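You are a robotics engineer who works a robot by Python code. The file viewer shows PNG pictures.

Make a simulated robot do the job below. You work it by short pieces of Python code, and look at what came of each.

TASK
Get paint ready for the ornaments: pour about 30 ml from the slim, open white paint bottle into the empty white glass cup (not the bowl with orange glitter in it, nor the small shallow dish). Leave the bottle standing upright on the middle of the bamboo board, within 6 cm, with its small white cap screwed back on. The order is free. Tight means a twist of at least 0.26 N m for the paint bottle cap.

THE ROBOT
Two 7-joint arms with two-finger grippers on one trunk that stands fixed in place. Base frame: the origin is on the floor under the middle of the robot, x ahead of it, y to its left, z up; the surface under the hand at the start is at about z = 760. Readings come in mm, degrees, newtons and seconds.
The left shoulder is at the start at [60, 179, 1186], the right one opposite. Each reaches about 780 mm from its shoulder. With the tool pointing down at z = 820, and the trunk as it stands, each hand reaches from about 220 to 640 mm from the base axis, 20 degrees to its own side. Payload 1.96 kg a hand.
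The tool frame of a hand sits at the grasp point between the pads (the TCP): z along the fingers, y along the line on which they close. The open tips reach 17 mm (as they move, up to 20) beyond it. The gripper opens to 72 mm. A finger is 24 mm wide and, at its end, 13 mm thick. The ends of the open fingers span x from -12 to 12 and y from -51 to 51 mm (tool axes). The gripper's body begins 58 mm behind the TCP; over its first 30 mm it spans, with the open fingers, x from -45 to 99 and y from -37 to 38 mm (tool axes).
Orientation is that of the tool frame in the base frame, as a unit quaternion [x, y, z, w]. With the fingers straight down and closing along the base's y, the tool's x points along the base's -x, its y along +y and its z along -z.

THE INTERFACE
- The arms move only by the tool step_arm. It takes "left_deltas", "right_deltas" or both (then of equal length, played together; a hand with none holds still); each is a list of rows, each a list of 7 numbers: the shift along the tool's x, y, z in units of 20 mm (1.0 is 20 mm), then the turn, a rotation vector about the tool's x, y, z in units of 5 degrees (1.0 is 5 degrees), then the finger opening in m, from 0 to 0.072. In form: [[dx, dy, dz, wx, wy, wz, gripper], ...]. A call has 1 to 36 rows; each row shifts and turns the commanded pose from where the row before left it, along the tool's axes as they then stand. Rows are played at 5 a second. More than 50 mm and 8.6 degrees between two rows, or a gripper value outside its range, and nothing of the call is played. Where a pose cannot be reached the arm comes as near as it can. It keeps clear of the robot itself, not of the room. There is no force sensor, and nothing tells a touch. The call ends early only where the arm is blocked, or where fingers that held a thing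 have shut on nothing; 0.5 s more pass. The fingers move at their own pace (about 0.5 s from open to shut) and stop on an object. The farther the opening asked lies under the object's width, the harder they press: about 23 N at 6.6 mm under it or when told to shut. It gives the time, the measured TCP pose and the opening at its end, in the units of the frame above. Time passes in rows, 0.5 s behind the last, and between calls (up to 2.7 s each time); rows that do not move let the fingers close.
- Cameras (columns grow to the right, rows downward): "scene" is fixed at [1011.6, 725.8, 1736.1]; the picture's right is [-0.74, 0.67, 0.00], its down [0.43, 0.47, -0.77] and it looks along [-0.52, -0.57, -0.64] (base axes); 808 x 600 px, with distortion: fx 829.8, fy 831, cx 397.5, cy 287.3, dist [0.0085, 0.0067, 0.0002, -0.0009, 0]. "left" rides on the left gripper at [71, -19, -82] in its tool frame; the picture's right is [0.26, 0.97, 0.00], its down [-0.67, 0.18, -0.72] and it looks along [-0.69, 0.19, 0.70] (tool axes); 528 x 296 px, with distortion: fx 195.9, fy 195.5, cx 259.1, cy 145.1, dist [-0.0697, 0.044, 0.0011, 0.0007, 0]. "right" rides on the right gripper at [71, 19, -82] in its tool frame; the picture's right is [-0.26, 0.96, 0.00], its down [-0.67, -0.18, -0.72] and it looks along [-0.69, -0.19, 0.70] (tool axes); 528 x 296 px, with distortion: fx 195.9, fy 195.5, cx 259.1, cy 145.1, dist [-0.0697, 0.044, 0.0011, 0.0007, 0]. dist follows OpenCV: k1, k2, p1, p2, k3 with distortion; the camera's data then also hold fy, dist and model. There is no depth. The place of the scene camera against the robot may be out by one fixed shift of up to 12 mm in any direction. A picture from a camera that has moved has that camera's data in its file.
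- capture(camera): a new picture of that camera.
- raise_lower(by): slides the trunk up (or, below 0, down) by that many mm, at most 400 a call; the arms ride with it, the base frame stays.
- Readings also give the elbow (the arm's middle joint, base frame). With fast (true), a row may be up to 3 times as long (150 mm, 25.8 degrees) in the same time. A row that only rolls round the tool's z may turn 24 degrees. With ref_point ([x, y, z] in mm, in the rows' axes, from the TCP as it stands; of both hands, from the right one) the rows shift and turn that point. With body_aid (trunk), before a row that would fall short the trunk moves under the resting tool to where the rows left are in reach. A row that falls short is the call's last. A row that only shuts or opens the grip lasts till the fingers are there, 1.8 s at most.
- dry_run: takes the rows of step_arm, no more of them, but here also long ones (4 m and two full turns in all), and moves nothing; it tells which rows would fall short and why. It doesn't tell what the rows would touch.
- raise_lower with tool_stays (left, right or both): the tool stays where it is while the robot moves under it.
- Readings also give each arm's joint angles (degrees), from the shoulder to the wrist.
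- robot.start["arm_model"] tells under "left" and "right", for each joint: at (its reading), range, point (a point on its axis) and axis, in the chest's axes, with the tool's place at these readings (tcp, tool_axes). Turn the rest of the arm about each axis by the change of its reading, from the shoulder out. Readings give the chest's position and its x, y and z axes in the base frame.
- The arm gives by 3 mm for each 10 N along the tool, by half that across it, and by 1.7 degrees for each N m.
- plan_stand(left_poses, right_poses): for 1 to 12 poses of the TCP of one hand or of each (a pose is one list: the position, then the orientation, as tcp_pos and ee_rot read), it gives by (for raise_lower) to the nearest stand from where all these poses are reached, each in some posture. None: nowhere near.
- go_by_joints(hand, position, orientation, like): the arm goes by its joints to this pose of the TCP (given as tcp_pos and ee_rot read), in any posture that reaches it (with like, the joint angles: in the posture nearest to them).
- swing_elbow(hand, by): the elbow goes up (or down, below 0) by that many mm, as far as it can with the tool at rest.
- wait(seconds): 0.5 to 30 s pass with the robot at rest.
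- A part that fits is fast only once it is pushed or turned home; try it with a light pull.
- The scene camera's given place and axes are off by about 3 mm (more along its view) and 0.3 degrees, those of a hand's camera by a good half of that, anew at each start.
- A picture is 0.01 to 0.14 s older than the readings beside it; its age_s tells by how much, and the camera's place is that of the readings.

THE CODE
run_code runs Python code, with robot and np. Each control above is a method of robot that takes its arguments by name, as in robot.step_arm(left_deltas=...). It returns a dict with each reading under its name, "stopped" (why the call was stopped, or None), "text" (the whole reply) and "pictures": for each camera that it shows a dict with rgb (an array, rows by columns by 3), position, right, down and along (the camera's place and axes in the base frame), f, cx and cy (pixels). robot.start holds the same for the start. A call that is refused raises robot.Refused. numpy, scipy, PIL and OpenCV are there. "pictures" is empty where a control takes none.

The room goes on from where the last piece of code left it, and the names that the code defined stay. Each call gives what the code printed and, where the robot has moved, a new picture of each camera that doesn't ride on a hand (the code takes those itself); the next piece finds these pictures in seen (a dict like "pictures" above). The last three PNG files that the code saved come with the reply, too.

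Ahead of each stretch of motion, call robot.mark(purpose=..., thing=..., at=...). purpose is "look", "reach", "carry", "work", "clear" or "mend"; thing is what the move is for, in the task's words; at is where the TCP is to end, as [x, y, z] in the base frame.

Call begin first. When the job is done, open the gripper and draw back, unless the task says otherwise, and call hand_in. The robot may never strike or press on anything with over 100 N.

Request:
begin()

```text
The code runs in /workdir/runs/start0.
t: 0.0
left_tcp_pos: [402.2, 10.2, 1096.0]
left_ee_rot: [-0.001, 1.0, 0.001, 0.0]
left_opening: 72.0
left_joint angles: [-23.5, 15.1, 2.9, 110.1, -0.9, 54.8, 26.8]
left_elbow: [154.9, 136.3, 1437.8]
right_tcp_pos: [359.3, -389.2, 1060.2]
right_ee_rot: [0.0, 1.0, 0.0, -0.001]
right_opening: 72.0
right_joint angles: [38.6, 16.4, 4.1, 116.0, -1.6, 47.6, -33.7]
right_elbow: [147.0, -246.7, 1436.1]
trunk travel left (down, up): [-731.0, 259.0]
chest position: [0.7, -1.7, 1185.8]
chest axes: [[1.0, -0.0002, -0.0014], [0.0002, 1.0, 0.001], [0.0014, -0.001, 1.0]]
at 0 s; pictures: scene
```

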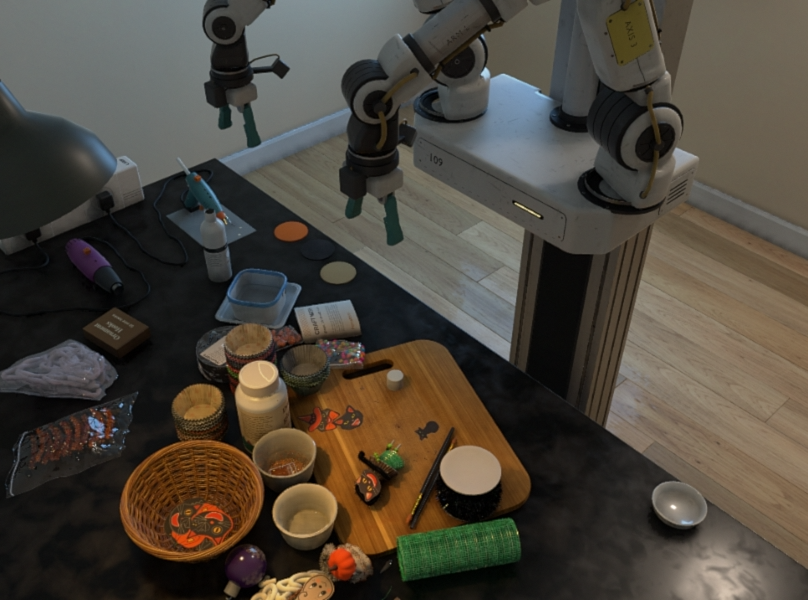

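```python
from PIL import Image
import cv2, json
print(robot.start.keys())
print(robot.start['arm_model'])
P={}
for c in ['scene','left','right']:
    r=robot.capture(camera=c)
    p=r['pictures'][c]; P[c]=p
    print(c,{k:v for k,v in p.items() if k!='rgb'})
    im=Image.fromarray(p['rgb']); im=im.resize((im.width*2,im.height*2),Image.LANCZOS); im.save(c+'0.png')
print(r['text'])
```

```text
dict_keys(['stopped', 'text', 't', 'left_tcp_pos', 'left_ee_rot', 'left_opening', 'left_joint angles', 'left_elbow', 'right_tcp_pos', 'right_ee_rot', 'right_opening', 'right_joint angles', 'right_elbow', 'trunk travel left (down, up)', 'chest position', 'chest axes', 'pictures', 'arm_model'])
{'left': {'at': [-23.54, 15.1, 2.87, 110.06, -0.92, 54.84, 26.82], 'range': [[-129.0, 129.0], [-18.0, 155.0], [-147.0, 147.0], [2.0, 147.0], [-164.0, 164.0], [-115.0, 55.0], [-172.0, 172.0]], 'point': [[58.5, 179.6, -99.7], [58.3, 179.7, 0.3], [77.6, 171.4, 78.5], [152.3, 137.0, 252.1], [243.4, 91.5, 222.9], [399.0, 12.8, 100.6], [399.1, 12.7, 30.6]], 'axis': [[-0.0014, 0.001, 1.0], [0.3994, 0.9168, -0.0003], [-0.2374, 0.1031, -0.9659], [0.4432, 0.8963, -0.0133], [-0.7305, 0.3697, 0.5741], [0.4515, 0.8923, -0.0001], [-0.0018, 0.0011, 1.0]], 'slides': [False, False, False, False, False, False, False], 'tcp': [399.3, 12.6, -87.4], 'tool_axes': [[-1.0, 0.0003, -0.0018], [0.0003, 1.0, -0.0011], [0.0018, -0.0011, -1.0]]}, 'right': {'at': [38.65, 16.39, 4.07, 116.0, -1.57, 47.65, -33.67], 'range': [[-129.0, 129.0], [-18.0, 155.0], [-147.0, 147.0], [2.0, 147.0], [-164.0, 164.0], [-115.0, 55.0], [-172.0, 172.0]], 'point': [[58.5, -177.5, -99.4], [58.3, -177.4, 0.6], [76.1, -191.6, 78.4], [144.8, -243.4, 250.1], [225.3, -298.2, 208.3], [356.5, -385.7, 65.2], [356.6, -385.8, -4.8]], 'axis': [[0.0014, -0.001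, -1.0], [0.6245, 0.781, 0.0001], [0.219, -0.1752, 0.9599], [0.5697, 0.8216, 0.02], [0.6159, -0.4107, -0.6723], [0.5546, 0.8321, -0.0003], [0.0015, -0.0013, -1.0]], 'slides': [False, False, False, False, False, False, False], 'tcp': [356.7, -385.9, -122.8], 'tool_axes': [[-1.0, 0.0002, -0.0015], [0.0002, 1.0, -0.0013], [0.0015, -0.0013, -1.0]]}}
scene {'position': array([1011.6,  725.8, 1736.1]), 'right': array([-0.7427,  0.6696,  0.    ]), 'down': array([ 0.4256,  0.4721, -0.772 ]), 'along': array([-0.517 , -0.5734, -0.6356]), 'f': 829.8, 'cx': 397.5, 'cy': 287.3, 'fy': 831.0, 'dist': array([ 0.0085,  0.0067,  0.0002, -0.0009,  0.    ]), 'model': 'radial', 'age_s': 0.075}
left {'position': array([ 330.9,   -9.5, 1178.7]), 'right': array([-0.2603,  0.9655,  0.0011]), 'down': array([0.675 , 0.1812, 0.7152]), 'along': array([ 0.6903,  0.1869, -0.699 ]), 'f': 195.9, 'cx': 259.1, 'cy': 145.1, 'fy': 195.5, 'dist': array([-0.0697,  0.044 ,  0.0011,  0.0007,  0.    ]), 'model': 'radial', 'age_s': 0.104}
right {'position': array([ 288.2, -368.3, 1141.8]), 'right': array([ 2.622e-01,  9.651e-01, -2.000e-04]), 'down': array([ 0.6746, -0.1831,  0.7151]), 'along': array([ 0.6901, -0.1876, -0.6991]), 'f': 195.9, 'cx': 259.1, 'cy': 145.1, 'fy': 195.5, 'dist': array([-0.0697,  0.044 ,  0.0011,  0.0007,  0.    ]), 'model': 'radial', 'age_s': 0.082}
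taken
at 0 s; pictures: scene0.png, left0.png, right0.png
```

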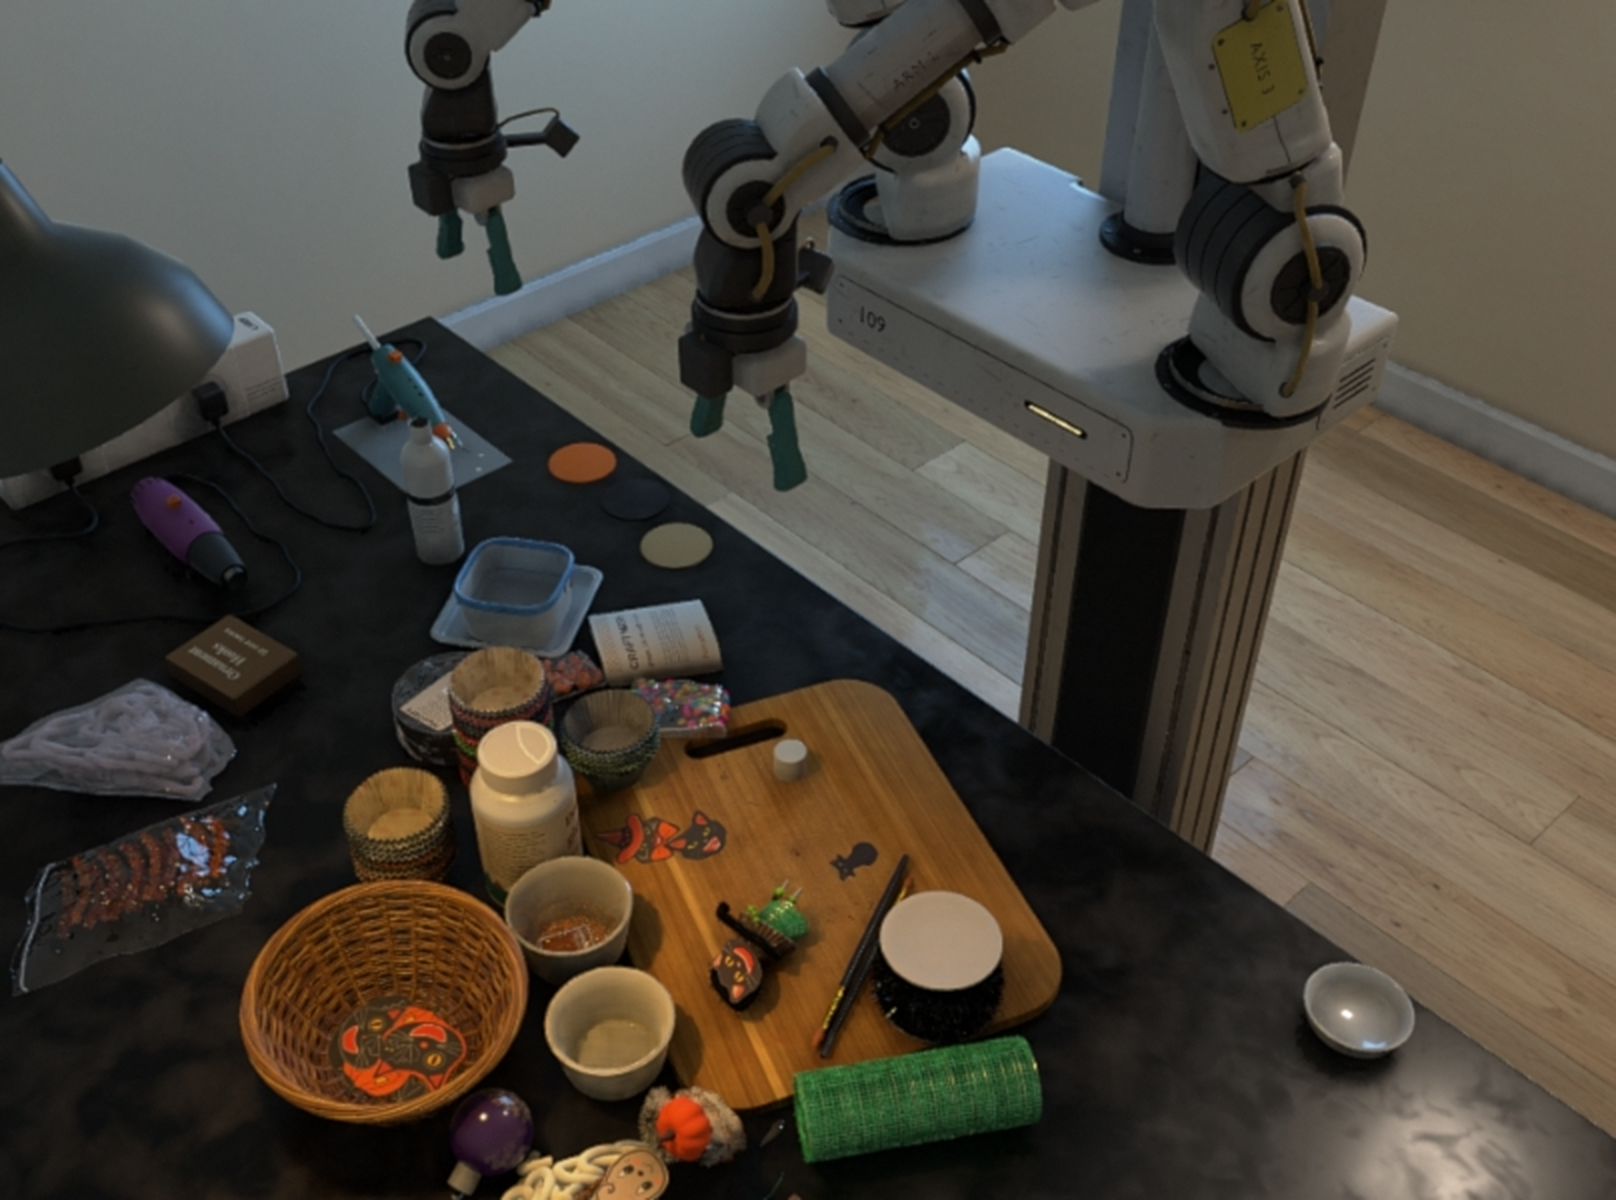

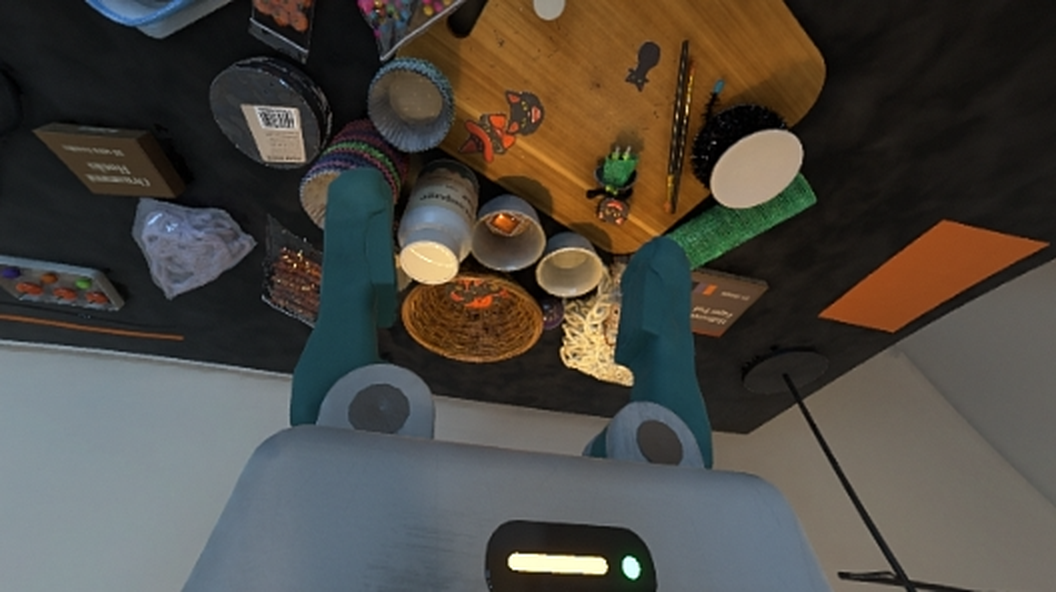

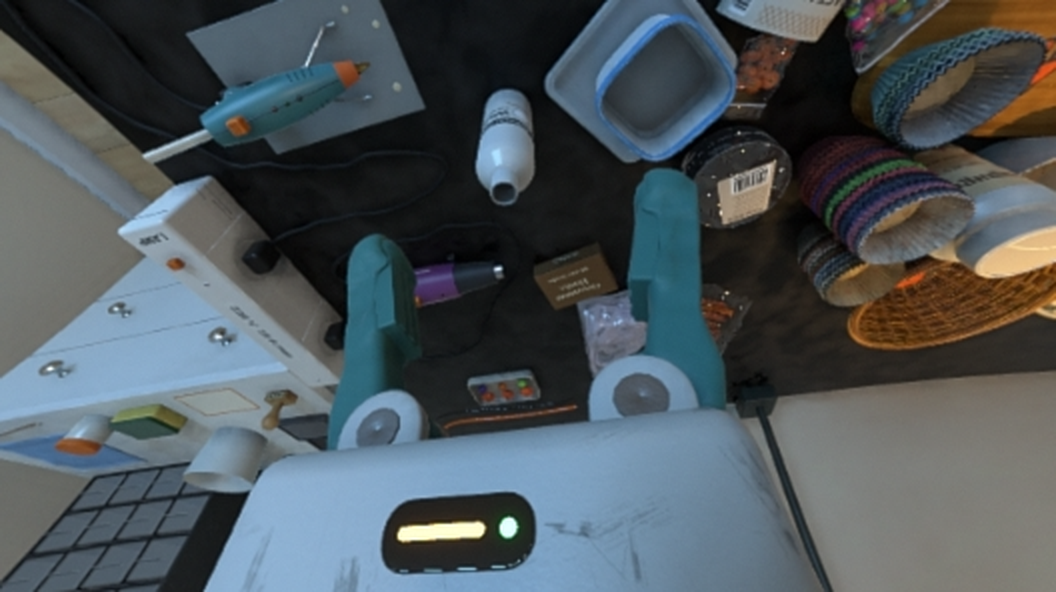

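```python
from scipy.spatial.transform import Rotation as Rot
from PIL import ImageDraw
def K(p): return np.array([[p['f'],0,p['cx']],[0,p['fy'],p['cy']],[0,0,1.]])
def ray(p,u,v):
    x,y=cv2.undistortPointsIter(np.array([[[u,v]]],float),K(p),np.array(p['dist'],float),None,None,(3,100,1e-9))[0,0]
    d=x*np.array(p['right'])+y*np.array(p['down'])+np.array(p['along']); return np.array(p['position'],float),d/np.linalg.norm(d)
def onz(p,u,v,z):
    o,d=ray(p,u,v); return o+d*(z-o[2])/d[2]
def proj(p,X):
    X=np.atleast_2d(np.array(X,float))-p['position']
    C=np.stack([X@p['right'],X@p['down'],X@p['along']],1)
    return cv2.projectPoints(C,np.zeros(3),np.zeros(3),K(p),np.array(p['dist'],float))[0][:,0]
def tri(obs):
    A=np.zeros((3,3));b=np.zeros(3);R=[]
    for p,u,v in obs:
        o,d=ray(p,u,v);M=np.eye(3)-np.outer(d,d);A+=M;b+=M@o;R.append((o,M))
    X=np.linalg.solve(A,b); return X,[round(float(np.linalg.norm(M@(X-o))),1) for o,M in R]
def crop(p,box,s,name=None,pts=None,gain=1.0,grid=10):
    a=np.clip((p['rgb']/255.)**(1/gain)*255,0,255).astype(np.uint8)
    im=Image.fromarray(a).crop(box); im=im.resize((im.width*s,im.height*s),Image.BICUBIC)
    d=ImageDraw.Draw(im)
    if grid:
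        for x in range(-(-box[0]//grid)*grid,box[2],grid):
            X=(x-box[0]+.5)*s; d.line([X,0,X,8],fill='yellow'); d.text((X+2,8),str(x),fill='yellow')
        for y in range(-(-box[1]//grid)*grid,box[3],grid):
            Y=(y-box[1]+.5)*s; d.line([0,Y,8,Y],fill='yellow'); d.text((10,Y-5),str(y),fill='yellow')
    if pts is not None:
        for u,v in pts:
            X=(u-box[0]+.5)*s;Y=(v-box[1]+.5)*s; d.ellipse([X-1,Y-1,X+1,Y+1],fill='red')
    if name: im.save(name)
    return im
def hcat(ims,name):
    W=sum(i.width for i in ims);H=max(i.height for i in ims);o=Image.new('RGB',(W,H));x=0
    for i in ims:o.paste(i,(x,0));x+=i.width
    o.save(name)
np.set_printoptions(precision=2,suppress=True,linewidth=160)
hcat([crop(P['scene'],(185,195,250,295),9,gain=1.5),crop(P['right'],(220,30,285,120),10,gain=1.2)],'a.png')
hcat([crop(P['scene'],(375,360,415,400),14,gain=1.3),crop(P['left'],(255,0,295,40),14,gain=1.2)],'b.png')
hcat([crop(P['scene'],(245,420,350,560),7,gain=1.3),crop(P['left'],(230,90,315,160),10,gain=1.2)],'c.png')
```

```text
at 0 s; pictures: a.png, b.png, c.png
```

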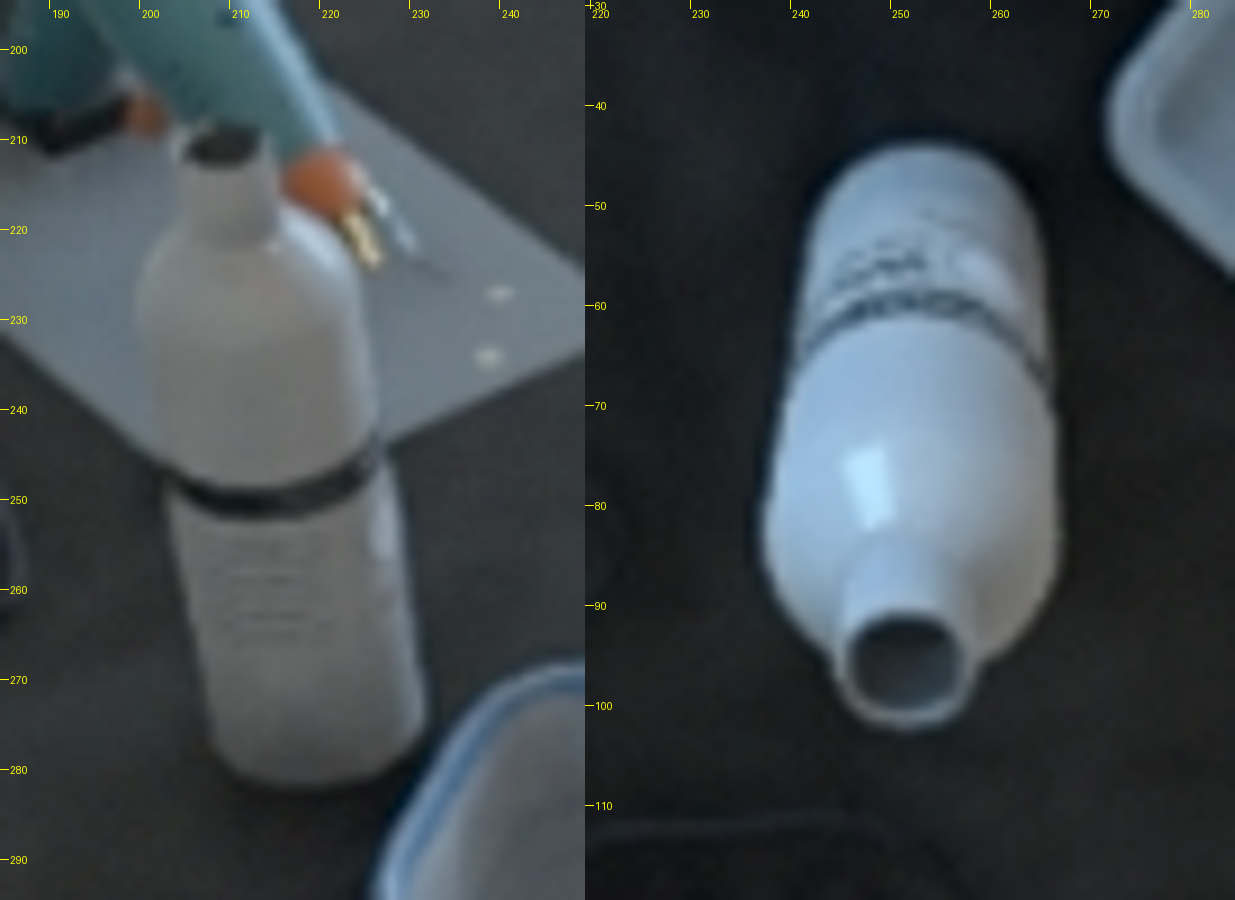

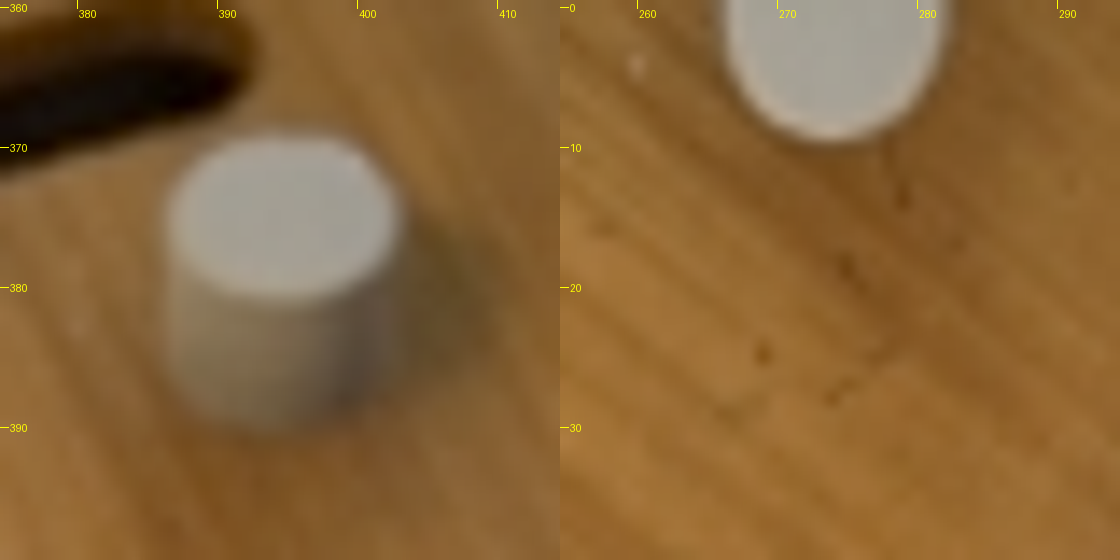

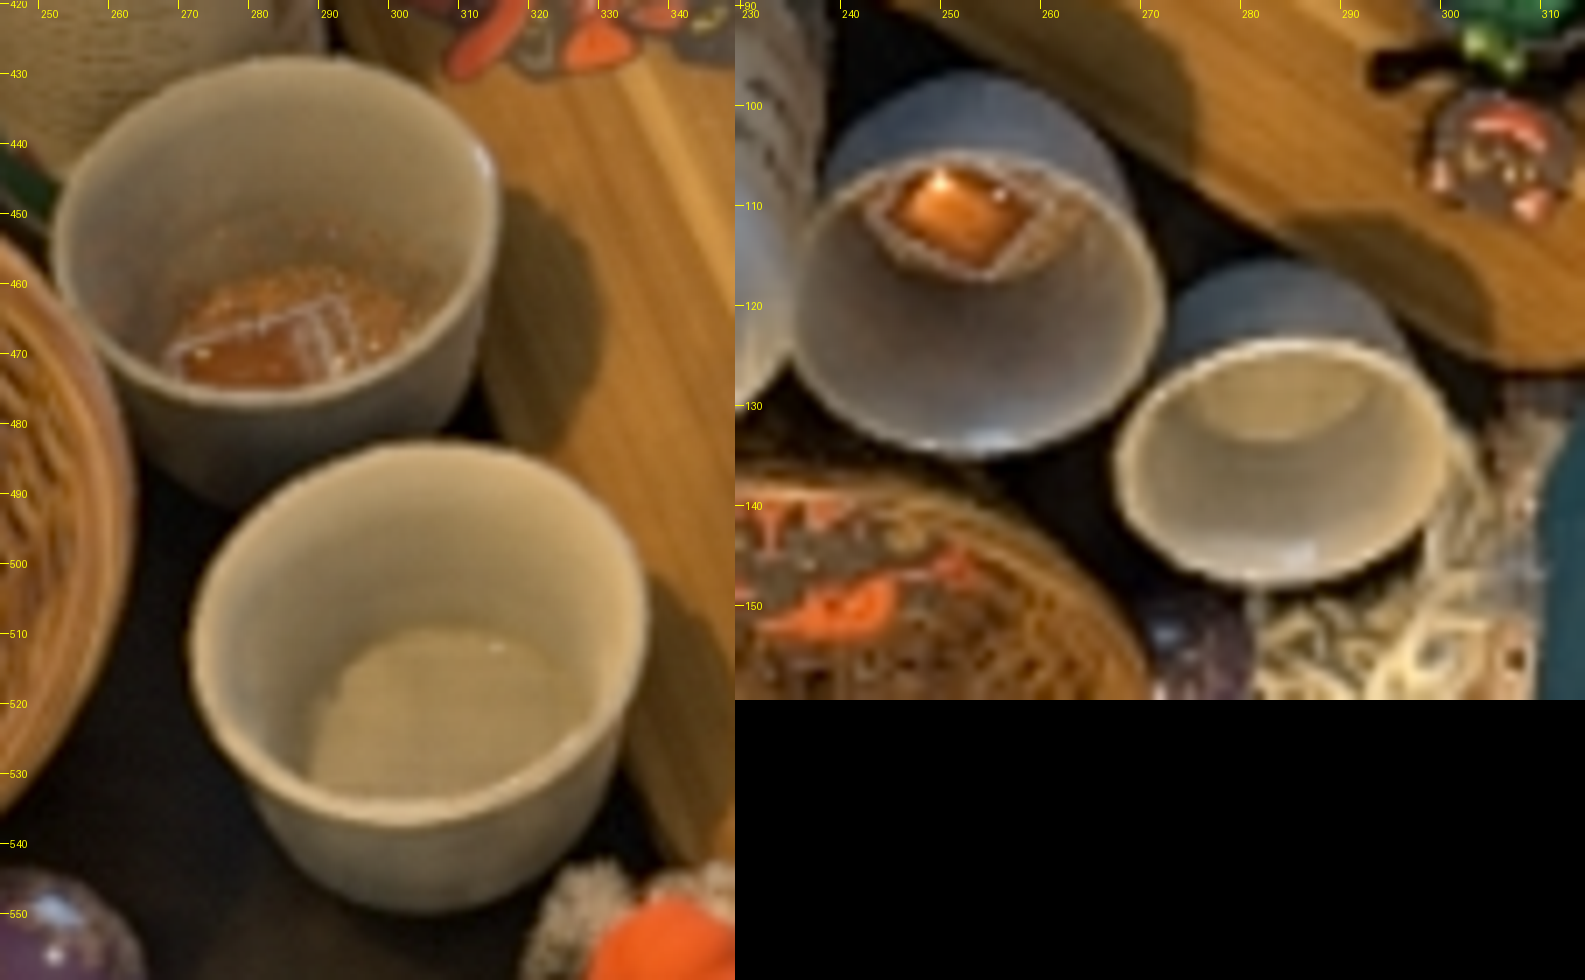

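```python
S,L,R_=P['scene'],P['left'],P['right']
print('mouth',tri([(S,208.9,210.7),(R_,251.5,95.8)]))
print('cap top',tri([(S,394.6,374.8),(L,274.0,1.2)]))
print('cup rim',tri([(S,304.3,509.8),(L,284.3,135.7)]))
print('glitter rim',tri([(S,283.8,452.5),(L,253.7,119.8)]))
def ortho(p,z,x0=150,x1=850,y0=-700,y1=500,s=1.25):
    xs=np.arange(x1,x0,-1/s); ys=np.arange(y1,y0,-1/s)
    X,Y=np.meshgrid(xs,ys,indexing='ij'); W=np.stack([X.ravel(),Y.ravel(),np.full(X.size,z)],1)
    uv=proj(p,W).reshape(len(xs),len(ys),2).astype(np.float32)
    a=cv2.remap(p['rgb'],uv[...,0],uv[...,1],cv2.INTER_CUBIC)
    a=((a/255.)**.75*255).astype(np.uint8)
    im=Image.fromarray(a);d=ImageDraw.Draw(im)
    for x in range(-(-x0//50)*50,x1,50):
        for y in range(-(-y0//50)*50,y1,50):
            u,v=(y1-y)*s,(x1-x)*s; d.line([u-3,v,u+3,v],fill='cyan');d.line([u,v-3,u,v+3],fill='cyan')
            if x%100==0 and y%100==0: d.text((u+3,v+2),f'{x},{y}',fill='yellow')
    return im
ortho(S,760).save('a.png');ortho(L,760).save('b.png');ortho(R_,745).save('c.png')
```

```text
mouth (array([ 432.83, -419.76,  893.72]), [1.4, 1.4])
cap top (array([384.19,  28.09, 782.02]), [3.4, 3.4])
cup rim (array([654.98, 146.09, 799.35]), [1.4, 1.4])
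glitter rim (array([620.33,  53.62, 805.12]), [2.0, 2.0])
at 0 s; pictures: a.png, b.png, c.png
```

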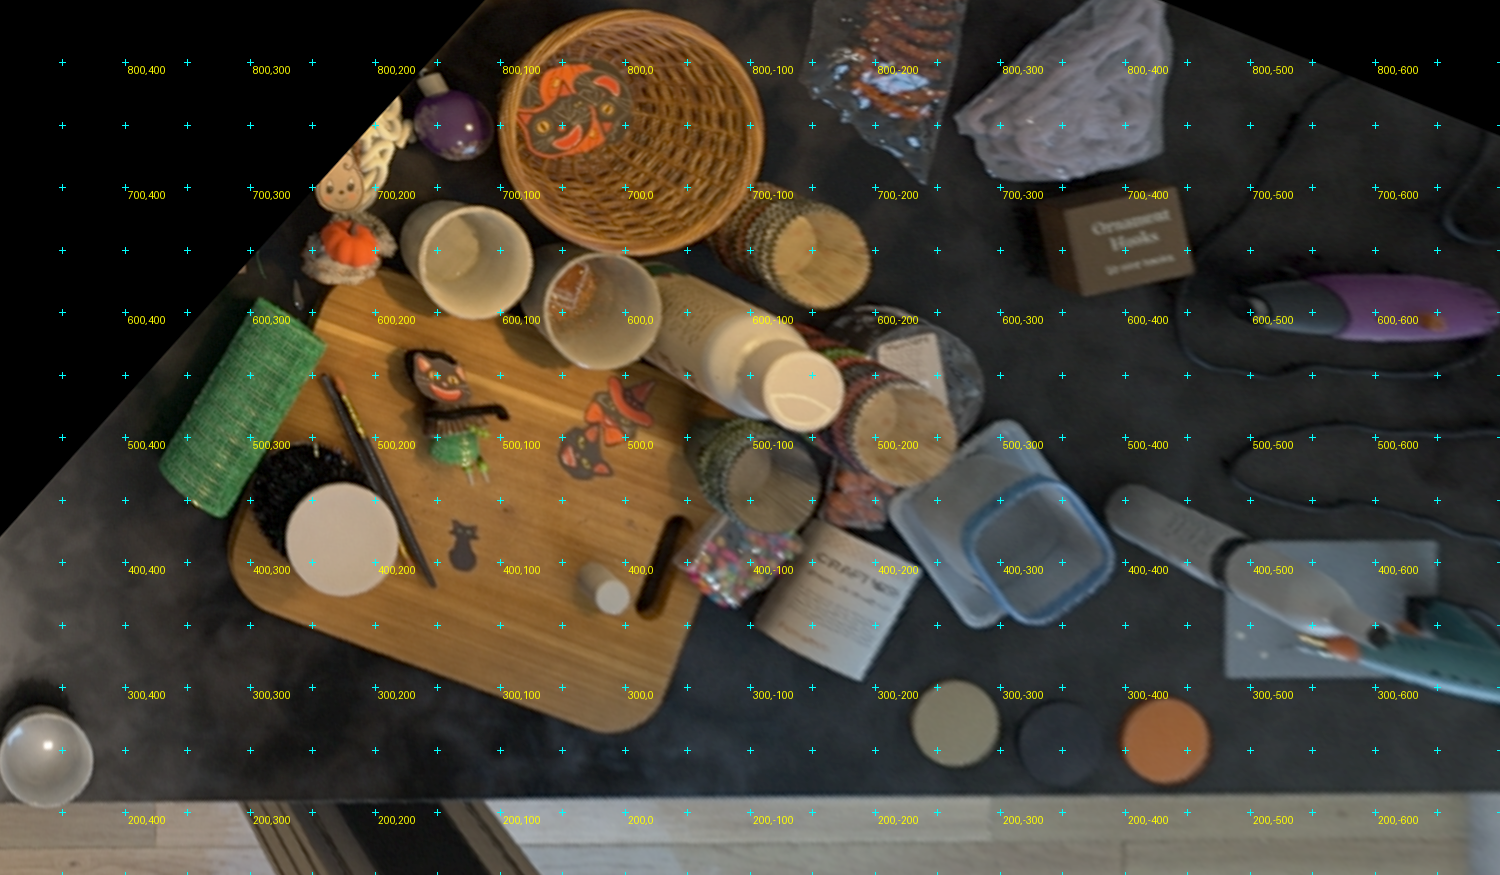

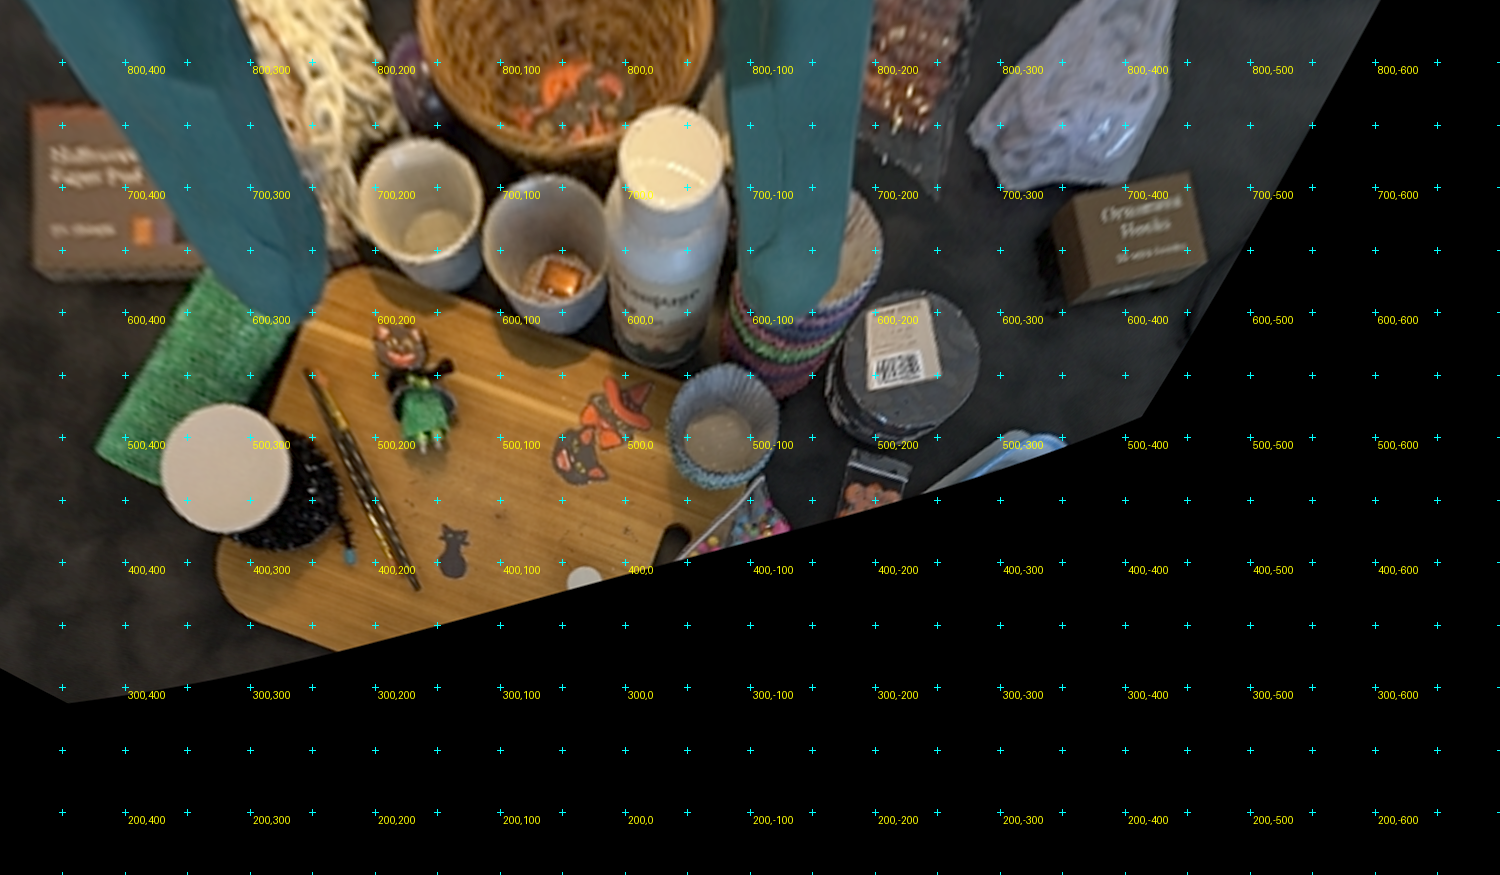

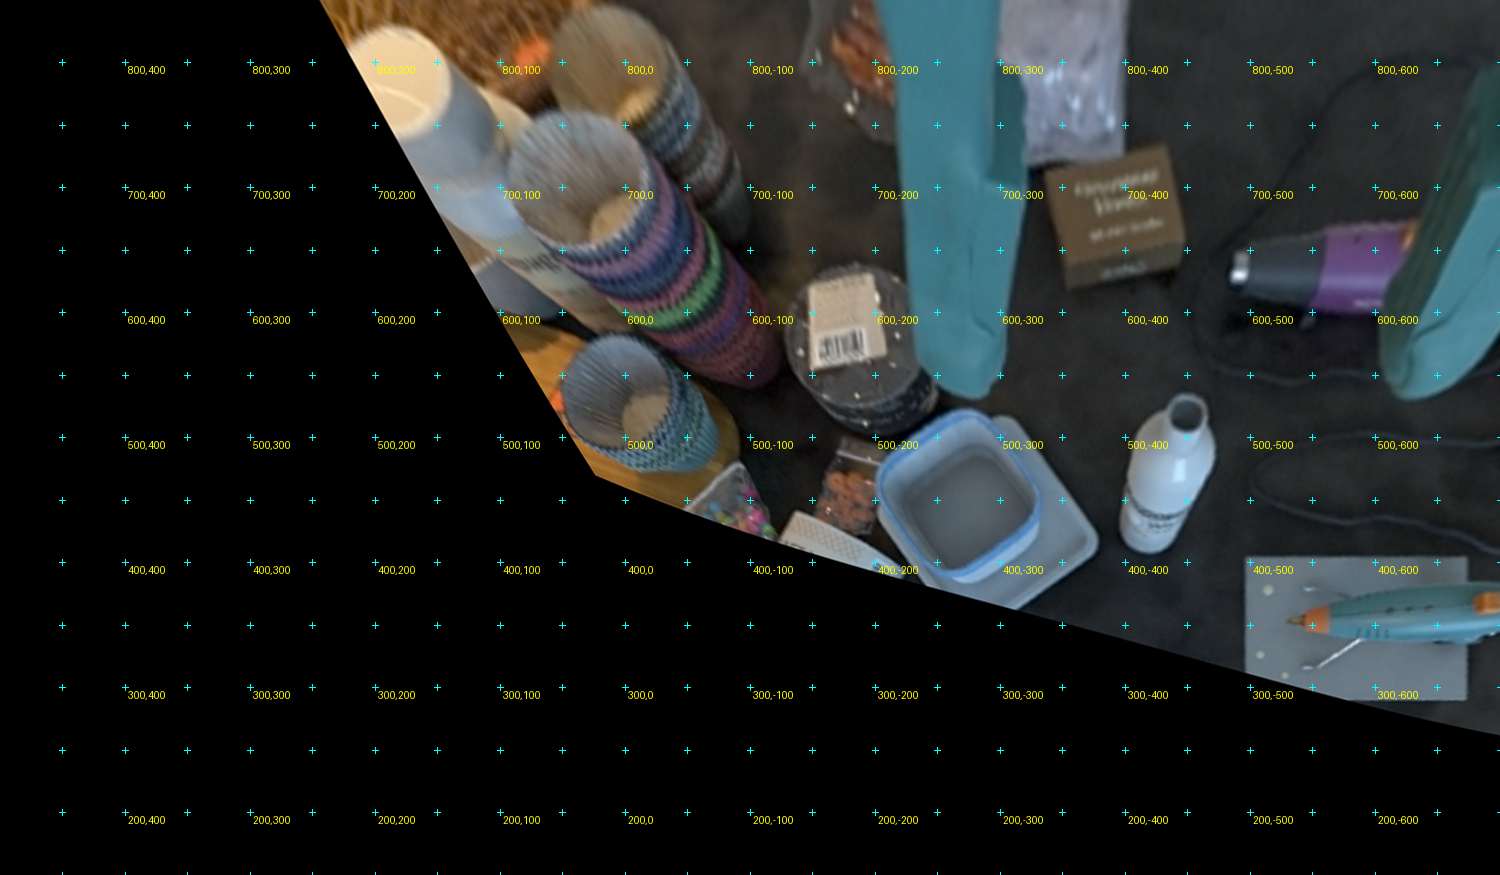

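```python
print('decoupage top',tri([(S,258.5,375),(L,215,130.5)]))
print('spool top',tri([(S,470.5,470),(L,378,84)]))
print('blue liners',tri([(S,305,361),(L,205.5,53)]))
print('tall liners',tri([(S,249,341),(R_,458,113)]))
print('box rim',tri([(S,257,287.5),(R_,333,44)]))
print('cat',tri([(S,428,430),(L,323,32)]))
print('witch',tri([(S,368,485),(L,306.5,105)]))
print('mat corner',tri([(S,208.5,252),(R_,212,54)]), tri([(S,166,216),(R_,138.5,76.5)]),tri([(S,239,234),(R_,188,11.5)]))
print('basket',tri([(S,192,500),(L,236,158)]))
AM=robot.start['arm_model']
def fk(h,q,chest,full=False):
    m=AM[h];R=np.eye(3);t=np.zeros(3);pts=[]
    for i in range(7):
        a=np.array(m['axis'][i]);a=a/np.linalg.norm(a);p=np.array(m['point'][i])
        pts.append(R@p+t)
        Ri=Rot.from_rotvec(a*np.radians(q[i]-m['at'][i])).as_matrix()
        t=R@(p-Ri@p)+t;R=R@Ri
    C=np.array(robot.start['chest axes']).T;c=np.array([0.7,-1.7,chest])
    pos=C@(R@np.array(m['tcp'])+t)+c;Rm=C@R@np.array(m['tool_axes']).T
    return (pos,Rm,[C@p+c for p in pts]) if full else (pos,Rm)
for h in ['left','right']: print(fk(h,robot.start[h+'_joint angles'],1185.8,True))
```

```text
decoupage top (array([600.26, -26.58, 887.97]), [0.4, 0.4])
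spool top (array([453.82, 263.95, 825.46]), [5.5, 5.5])
blue liners (array([488.16, -71.35, 807.88]), [1.9, 1.9])
tall liners (array([563.16, -99.56, 879.32]), [3.7, 3.7])
box rim (array([ 431.05, -281.89,  798.96]), [5.6, 5.6])
cat (array([410.07, 135.96, 762.54]), [5.2, 5.2])
witch (array([558.51, 166.35, 787.29]), [3.0, 3.0])
mat corner (array([ 407.52, -499.71,  743.13]), [2.6, 2.6]) (array([ 405.57, -674.69,  740.36]), [0.6, 0.6]) (array([ 328.98, -509.08,  744.34]), [2.8, 2.8])
basket (array([762.16,  38.67, 811.13]), [0.4, 0.4])
(array([ 399.79,   10.96, 1097.66]), array([[-1.,  0.,  0.],
       [ 0.,  1., -0.],
       [-0., -0., -1.]]), [array([  59.1 ,  177.99, 1086.2 ]), array([  59.04,  177.99, 1186.2 ]), array([  78.45,  169.62, 1264.36]), array([ 153.4 ,  135.07, 1437.82]), array([ 244.44,   89.6 , 1408.38]), array([ 399.78,   11.04, 1285.66]), array([ 399.77,   10.99, 1215.66])])
(array([ 357.53, -387.26, 1062.05]), array([[-1., -0.,  0.],
       [-0.,  1., -0.],
       [-0., -0., -1.]]), [array([  59.03, -179.11, 1086.14]), array([  58.97, -179.11, 1186.14]), array([  76.89, -193.39, 1263.9 ]), array([ 145.9 , -245.32, 1435.44]), array([ 226.41, -299.97, 1393.45]), array([ 357.5 , -387.14, 1250.06]), array([ 357.54, -387.21, 1180.06])])
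at 0 s; pictures: none, as the robot has not moved
```

```python
def avgcap(c,n=6):
    ps=[robot.capture(camera=c)['pictures'][c] for _ in range(n)]
    p=dict(ps[0]); p['rgb']=np.mean([q['rgb'].astype(float) for q in ps],0).round().astype(np.uint8); return p
a=robot.capture(camera='scene'); print(np.abs(a['pictures']['scene']['rgb'].astype(int)-S['rgb']).mean(), a.get('t'))
def patch(p,c,half,s=1.0):
    xs=np.arange(-half,half+.01,1/s); X,Y=np.meshgrid(c[0]-xs,c[1]-xs,indexing='ij')
    uv=proj(p,np.stack([X.ravel(),Y.ravel(),np.full(X.size,c[2])],1)).reshape(len(xs),len(xs),2).astype(np.float32)
    return cv2.remap(p['rgb'],uv[...,0],uv[...,1],cv2.INTER_CUBIC)
def match(pa,pb,c,half=20,srch=20,s=2):
    A=cv2.GaussianBlur(cv2.cvtColor(patch(pa,c,half,s),cv2.COLOR_RGB2GRAY).astype(np.float32),(0,0),1.5)
    B=cv2.GaussianBlur(cv2.cvtColor(patch(pb,c,half+srch,s),cv2.COLOR_RGB2GRAY).astype(np.float32),(0,0),1.5)
    m=cv2.matchTemplate(B,A,cv2.TM_CCOEFF_NORMED); i,j=np.unravel_index(m.argmax(),m.shape)
    d=np.array([-(i/s-srch),-(j/s-srch),0]); return proj(pa,c)[0],proj(pb,np.array(c)+d)[0],d,m.max()
obs=[]
for nm,p,c,pl in [('cat',L,(410,138,760),'b'),('catface',L,(485,37,760),'b'),('witchhat',L,(525,3,760),'b'),('corner',L,(385,318,760),'b'),('slot',L,(425,-40,760),'b'),
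   ('mat1',R_,(402,-497,745),'t'),('mat2',R_,(402,-672,745),'t'),('cable',R_,(465,-505,747),'c'),('dots',R_,(345,-505,745),'t')]:
    half={'slot':12,'corner':28,'dots':30,'mat2':14}.get(nm,22)
    ua,ub,d,sc=match(p,S,c,half); print(nm,ua,ub,d,round(sc,2),tri([(p,*ua),(S,*ub)])); obs.append((nm,p,ua,ub,pl,sc))
hcat([crop(S,(335,160,420,255),8,gain=1.5,pts=proj(S,[[402.2,10.2+y,1096-17] for y in (-51,-36,36,51)])),crop(S,(195,70,280,165),8,gain=1.5,pts=proj(S,[[359.3,-389.2+y,1060.2-17] for y in (-51,-36,36,51)]))],'a.png')
```

```text
0.7984309680968097 None
cat [321.12  33.46] [426.56 430.  ] [ 4.5 -8.   0. ] 0.98 (array([412.66, 134.16, 762.81]), [4.2, 4.2])
catface [261.18  56.71] [348.93 418.52] [ 3.  -4.5  0. ] 0.93 (array([486.68,  35.06, 760.55]), [2.6, 2.6])
witchhat [241.54  70.23] [316.14 419.51] [ 2. -3.  0.] 0.97 (array([526.15,   1.7 , 760.17]), [1.7, 1.7])
corner [406.13  46.34] [523.75 492.19] [  6. -12.   0.] 0.98 (array([388.58, 310.13, 764.84]), [5.4, 5.4])
slot [229.66  14.48] [346.83 375.86] [ 7. -1.  0.] 0.96 (array([427.82, -42.3 , 755.45]), [2.6, 2.6])
mat1 [211.42  52.53] [206.69 247.49] [  2.5 -18.5   0. ] 0.68 (array([ 405.41, -500.11,  751.27]), [6.7, 6.7])
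mat2 [137.62  75.45] [166.96 215.19] [3.5 3.5 0. ] 0.99 (array([ 402.94, -674.68,  741.03]), [0.3, 0.3])
cable [219.99  82.1 ] [181.73 261.05] [ 0.5 -2.5  0. ] 0.7 (array([ 465.45, -505.52,  747.71]), [0.9, 0.9])
dots [194.    22.65] [240.6  234.45] [-15.5  -2.5   0. ] 0.97 (array([ 339.87, -497.36,  757.08]), [4.6, 4.6])
at 0 s; pictures: a.png
```

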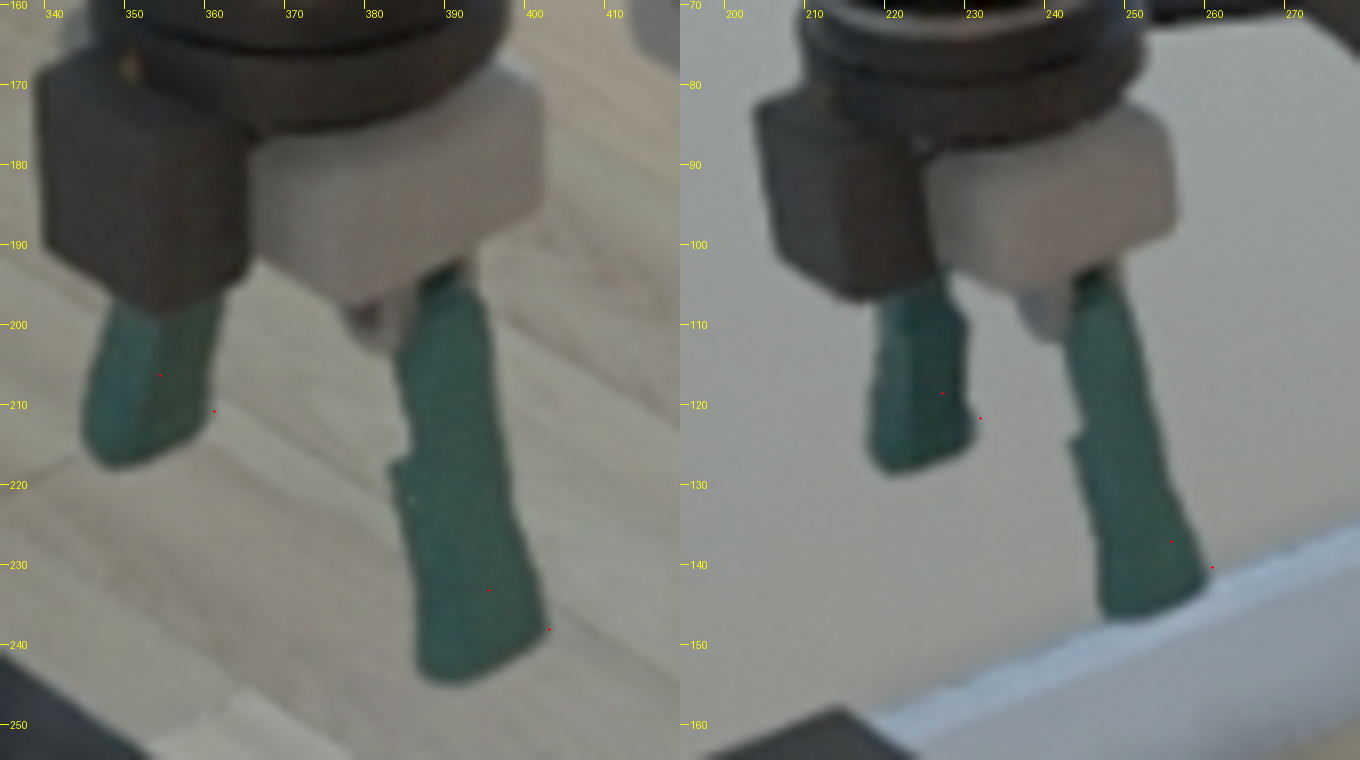

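```python
from scipy.optimize import least_squares
def adj(p,x):
    q=dict(p);Rm=Rot.from_rotvec(np.radians(x[3:6])).as_matrix()
    q['position']=np.array(p['position'])+x[:3]
    for k in ['right','down','along']: q[k]=Rm@np.array(p[k])
    return q
ob=[(n,'L' if p is L else 'R',ua,ub,pl) for n,p,ua,ub,pl,sc in obs if n in('cat','catface','witchhat','corner','mat2')]
ob+=[('mouth','R',(251.5,95.8),(208.9,210.7),''),('cap','L',(274.0,1.2),(394.6,374.8),''),('cup','L',(284.3,136.4),(304.3,509.3),''),('glit','L',(253.7,120.6),(283.8,452.0),'')]
def res(x,show=False):
    s=adj(S,x[:6]);c={'L':adj(L,x[6:12]),'R':adj(R_,x[12:18])};r=[]
    for n,k,ua,ub,pl in ob:
        X,_=tri([(c[k],*ua),(s,*ub)])
        e=np.r_[proj(c[k],X)[0]-ua,proj(s,X)[0]-ub]; r+=list(e/0.5)
        if pl=='b': r.append((X[2]-x[18])/1.0)
        if show: print(n,X,e)
    r+=list((proj(s,[402.2,10.2,1079])[0]-[372.8,225.2])/1.0)
    r+=list((proj(s,[359.3,-389.2,1043.2])[0]-[238.4,127.5])/1.0)
    r+=list(x[:3]/7)+list(x[3:6]/.3)+list(x[6:9]/1.7)+list(x[9:12]/.2)+list(x[12:15]/1.7)+list(x[15:18]/.2)+[(x[18]-760)/4]
    return np.array(r)
sol=least_squares(res,np.r_[np.zeros(18),760]);print(sol.x,sol.cost);print(res(sol.x,True)[-23:-19])
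SX=sol.x[:6];S2=adj(S,SX)
ortho(S2,sol.x[18],x0=200,x1=750,y0=-200,y1=400,s=2).save('a.png')
```

```text
[ -6.74   0.77   7.32   0.23  -0.09  -0.03   0.59   1.46  -3.82  -0.11   0.03   0.11  -0.84   1.26  -1.28   0.24   0.12  -0.05 763.94] 17.667913140064545
cat [408.73 135.55 764.48] [-0.2   0.11  0.27 -0.07]
catface [482.28  37.29 763.68] [ 0.08 -0.06 -0.1  -0.08]
witchhat [521.39   4.31 763.53] [ 0.24 -0.15 -0.34 -0.17]
corner [384.27 311.25 764.33] [-0.56  0.26  0.6  -0.25]
mat2 [ 398.74 -666.18  744.79] [ 0.22 -0.37 -0.33 -0.32]
mouth [ 427.64 -415.69  896.45] [-0.03  0.06  0.09 -0.02]
cap [380.94  30.6  785.53] [ 0.07 -0.05 -0.07 -0.05]
cup [649.46 147.06 802.07] [ 0.35 -0.2  -0.71 -0.25]
glit [614.97  55.63 809.13] [ 0.04 -0.04 -0.03 -0.08]
[ 0.24 -0.63  1.07  3.19]
at 0 s; pictures: a.png
```

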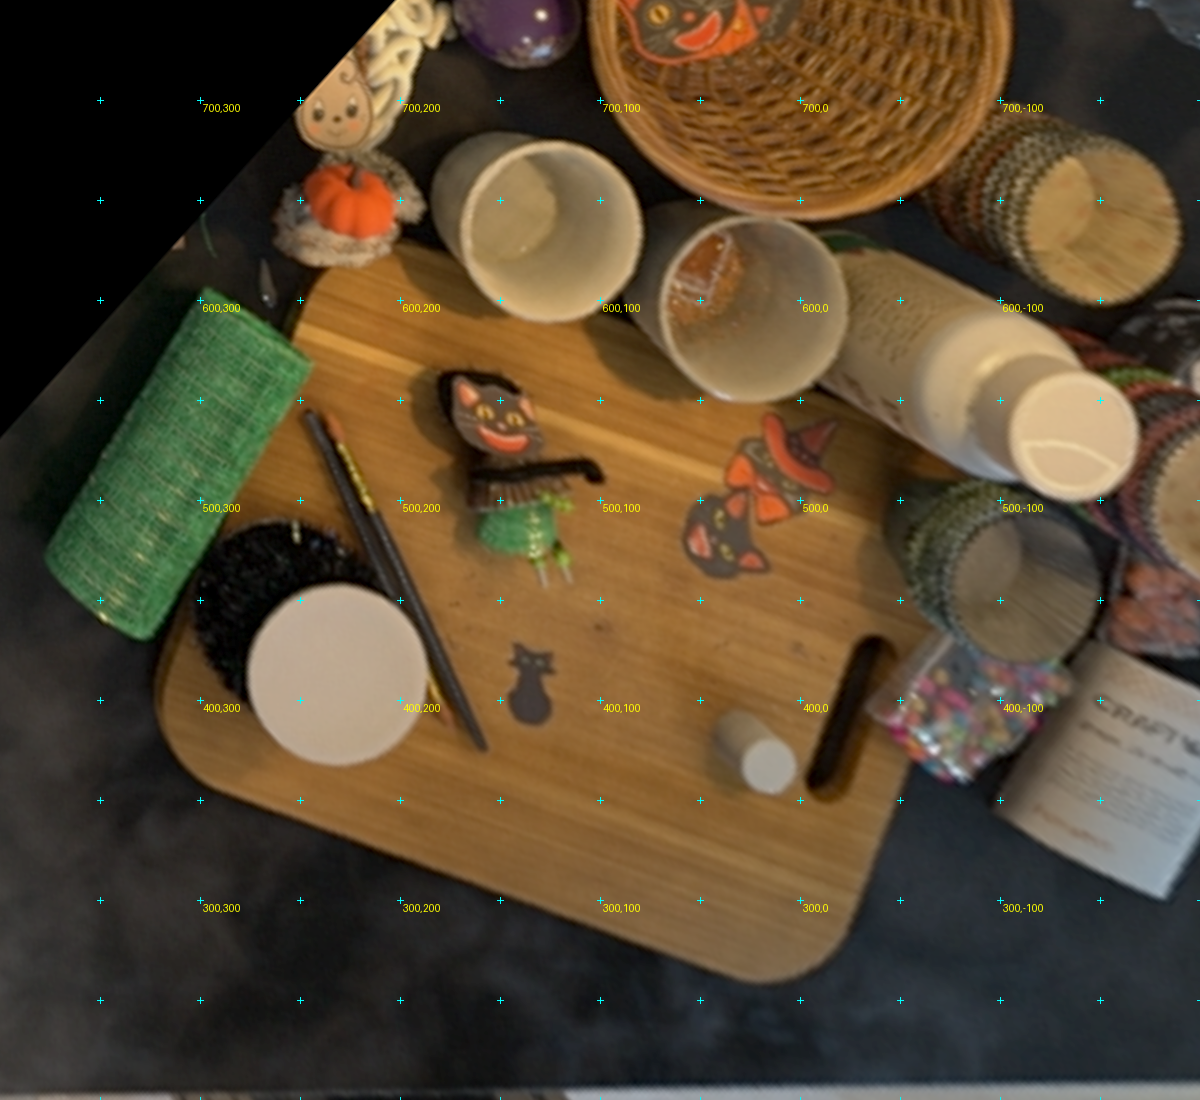

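```python
def Rside(phi,alpha=0,top=True):
    p,a=np.radians([phi,alpha]);z=np.array([np.cos(p)*np.cos(a),np.sin(p)*np.cos(a),-np.sin(a)])
    x=np.array([np.cos(p)*np.sin(a),np.sin(p)*np.sin(a),np.cos(a)])*(1 if top else -1)
    return np.stack([x,np.cross(z,x),z],1)
def ik(h,pos,Rm,chest,q0,w=1.0):
    rg=np.array(AM[h]['range']);mid=rg.mean(1);half=(rg[:,1]-rg[:,0])/2
    def f(q):
        p,R=fk(h,q,chest);return np.r_[p-pos,np.degrees(Rot.from_matrix(R@Rm.T).as_rotvec())*3,w*((q-mid)/half)**6]
    s=least_squares(f,np.clip(q0,rg[:,0]+.1,rg[:,1]-.1),bounds=(rg[:,0],rg[:,1]),max_nfev=60)
    return s.x,np.linalg.norm(s.fun[:6])
rng=np.random.default_rng(0)
def iks(h,pos,Rm,chest,n=8):
    rg=np.array(AM[h]['range']);out=[]
    for i in range(n):
        q0=np.array([20,70,0,70,0,-30,0.])+rng.uniform(-1,1,7)*[30,20,70,20,140,30,170]
        q,e=ik(h,np.array(pos,float),Rm,chest,q0)
        if e<2 and not any(np.abs(q-o).max()<15 for o in out): out.append(q)
    return out
for chest in [1186,1080]:
  for nm,pos,phi in [('grasp',(428,-416,825),-20),('grasp',(428,-416,825),5),('place',(447,103,845),45),('place',(447,103,845),65),('pre',(600,190,880),45)]:
    print(chest,nm,phi)
    for q in iks('right',pos,Rside(phi,5),chest): print('   ',q.round(0),fk('right',q,chest,True)[2][3].round(0))
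```

```text
1186 grasp -20
    [112. 121.  44.  99. 102.  41. -46.] [  -1. -390. 1025.]
    [   4.   98.  -27.   99.   15.  -95. -150.] [ 320. -215. 1117.]
    [ 79.  98.  26.  99. -52. -72. 150.] [ 126. -434. 1118.]
1186 grasp 5
    [  13.  104.  -36.   89.  -10. -106. -148.] [ 303. -258. 1096.]
    [105. 112.  44.  89.  60.  37.   1.] [  18. -418. 1063.]
1186 place 45
    [ 34. 118.  50.  97. -65. -45. 129.] [ 261. -285. 1038.]
    [ -82.  106.  -41.   97.   33.  -79. -133.] [ 118.   68. 1088.]
    [  6.  95.  31.  97. -44. -70. 150.] [ 325. -192. 1131.]
    [ 46. 132.  56.  97. 106.  31. -59.] [ 210. -296.  993.]
    [ -64.   93.  -28.   97.   15.  -87. -151.] [ 193.   53. 1140.]
1186 place 65
    [ 21. 101.  38.  90. -84. -48. 165.] [ 309. -253. 1109.]
    [ 39. 118.  54.  90.  68.  27. -10.] [ 254. -300. 1040.]
    [  49.  132.   62.   90. -152.  -16. -165.] [ 207. -303.  994.]
1186 pre 45
    [  2. 116.  71.  52. -72. -28. 155.] [ 297. -153. 1058.]
    [  3. 122.  83.  52.  98.  22. -28.] [ 286. -158. 1038.]
    [ -53.  103.  -46.   52.   15.  -53. -142.] [ 232.   13. 1101.]
    [  3. 125.  88.  52. -87. -20. 151.] [ 280. -158. 1029.]
1080 grasp -20
    [115. 107.  50. 120. 124.  42. -61.] [ -22. -419.  982.]
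    [ -10.   86.  -39.  120.   17.  -93. -135.] [ 330. -152. 1072.]
    [ 70.  72.  23. 120. -38. -79. 157.] [ 161. -426. 1134.]
    [ 98.  89.  42. 120. -51. -59. 135.] [  46. -450. 1059.]
    [ -74.  148.  -46.  120. -125.   48.  103.] [116. -68. 838.]
1080 grasp 5
    [ 96.  82.  38. 110. -88. -48. 171.] [  51. -451. 1092.]
    [ -25.  129.  -64.  110.   39. -101.  -97.] [ 253. -122.  898.]
    [106.  91.  46. 110.  82.  36.  -8.] [   8. -445. 1053.]
1080 place 45
    [ 49. 122.  62. 116. -43. -33.  96.] [ 227. -325.  924.]
    [ 23.  86.  46. 116. -40. -60. 135.] [ 319. -260. 1076.]
    [  0.  70.  27. 116. -30. -74. 156.] [ 323. -165. 1145.]
    [ 49. 121.  62. 116. 137.  34. -84.] [ 229. -326.  926.]
    [ 35. 101.  55. 116. -45. -48. 119.] [ 288. -307. 1008.]
1080 place 65
    [ 48. 113.  63. 109. -90. -12. 149.] [ 244. -339.  961.]
    [ -62.   79.  -40.  109.  -12.  -99. -143.] [ 205.   49. 1105.]
    [  54.  124.   68.  109. -151.   -1. -159.] [ 211. -334.  917.]
    [ 28.  85.  46. 109. -73. -42. 159.] [ 310. -285. 1081.]
    [ 53. 123.  67. 109.  64.   2. -13.] [ 216. -336.  922.]
    [ 45. 108.  61. 109.  94.  17. -30.] [ 258. -336.  982.]
1080 pre 45
    [  0.  84.  47.  74. 143.  38. -25.] [ 330. -156. 1083.]
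    [ 12. 105.  75.  74. -41. -25. 124.] [ 319. -200. 1001.]
    [ -61.   84.  -47.   74.    3.  -56. -135.] [ 214.   44. 1083.]
at 0 s; pictures: none, as the robot has not moved
```

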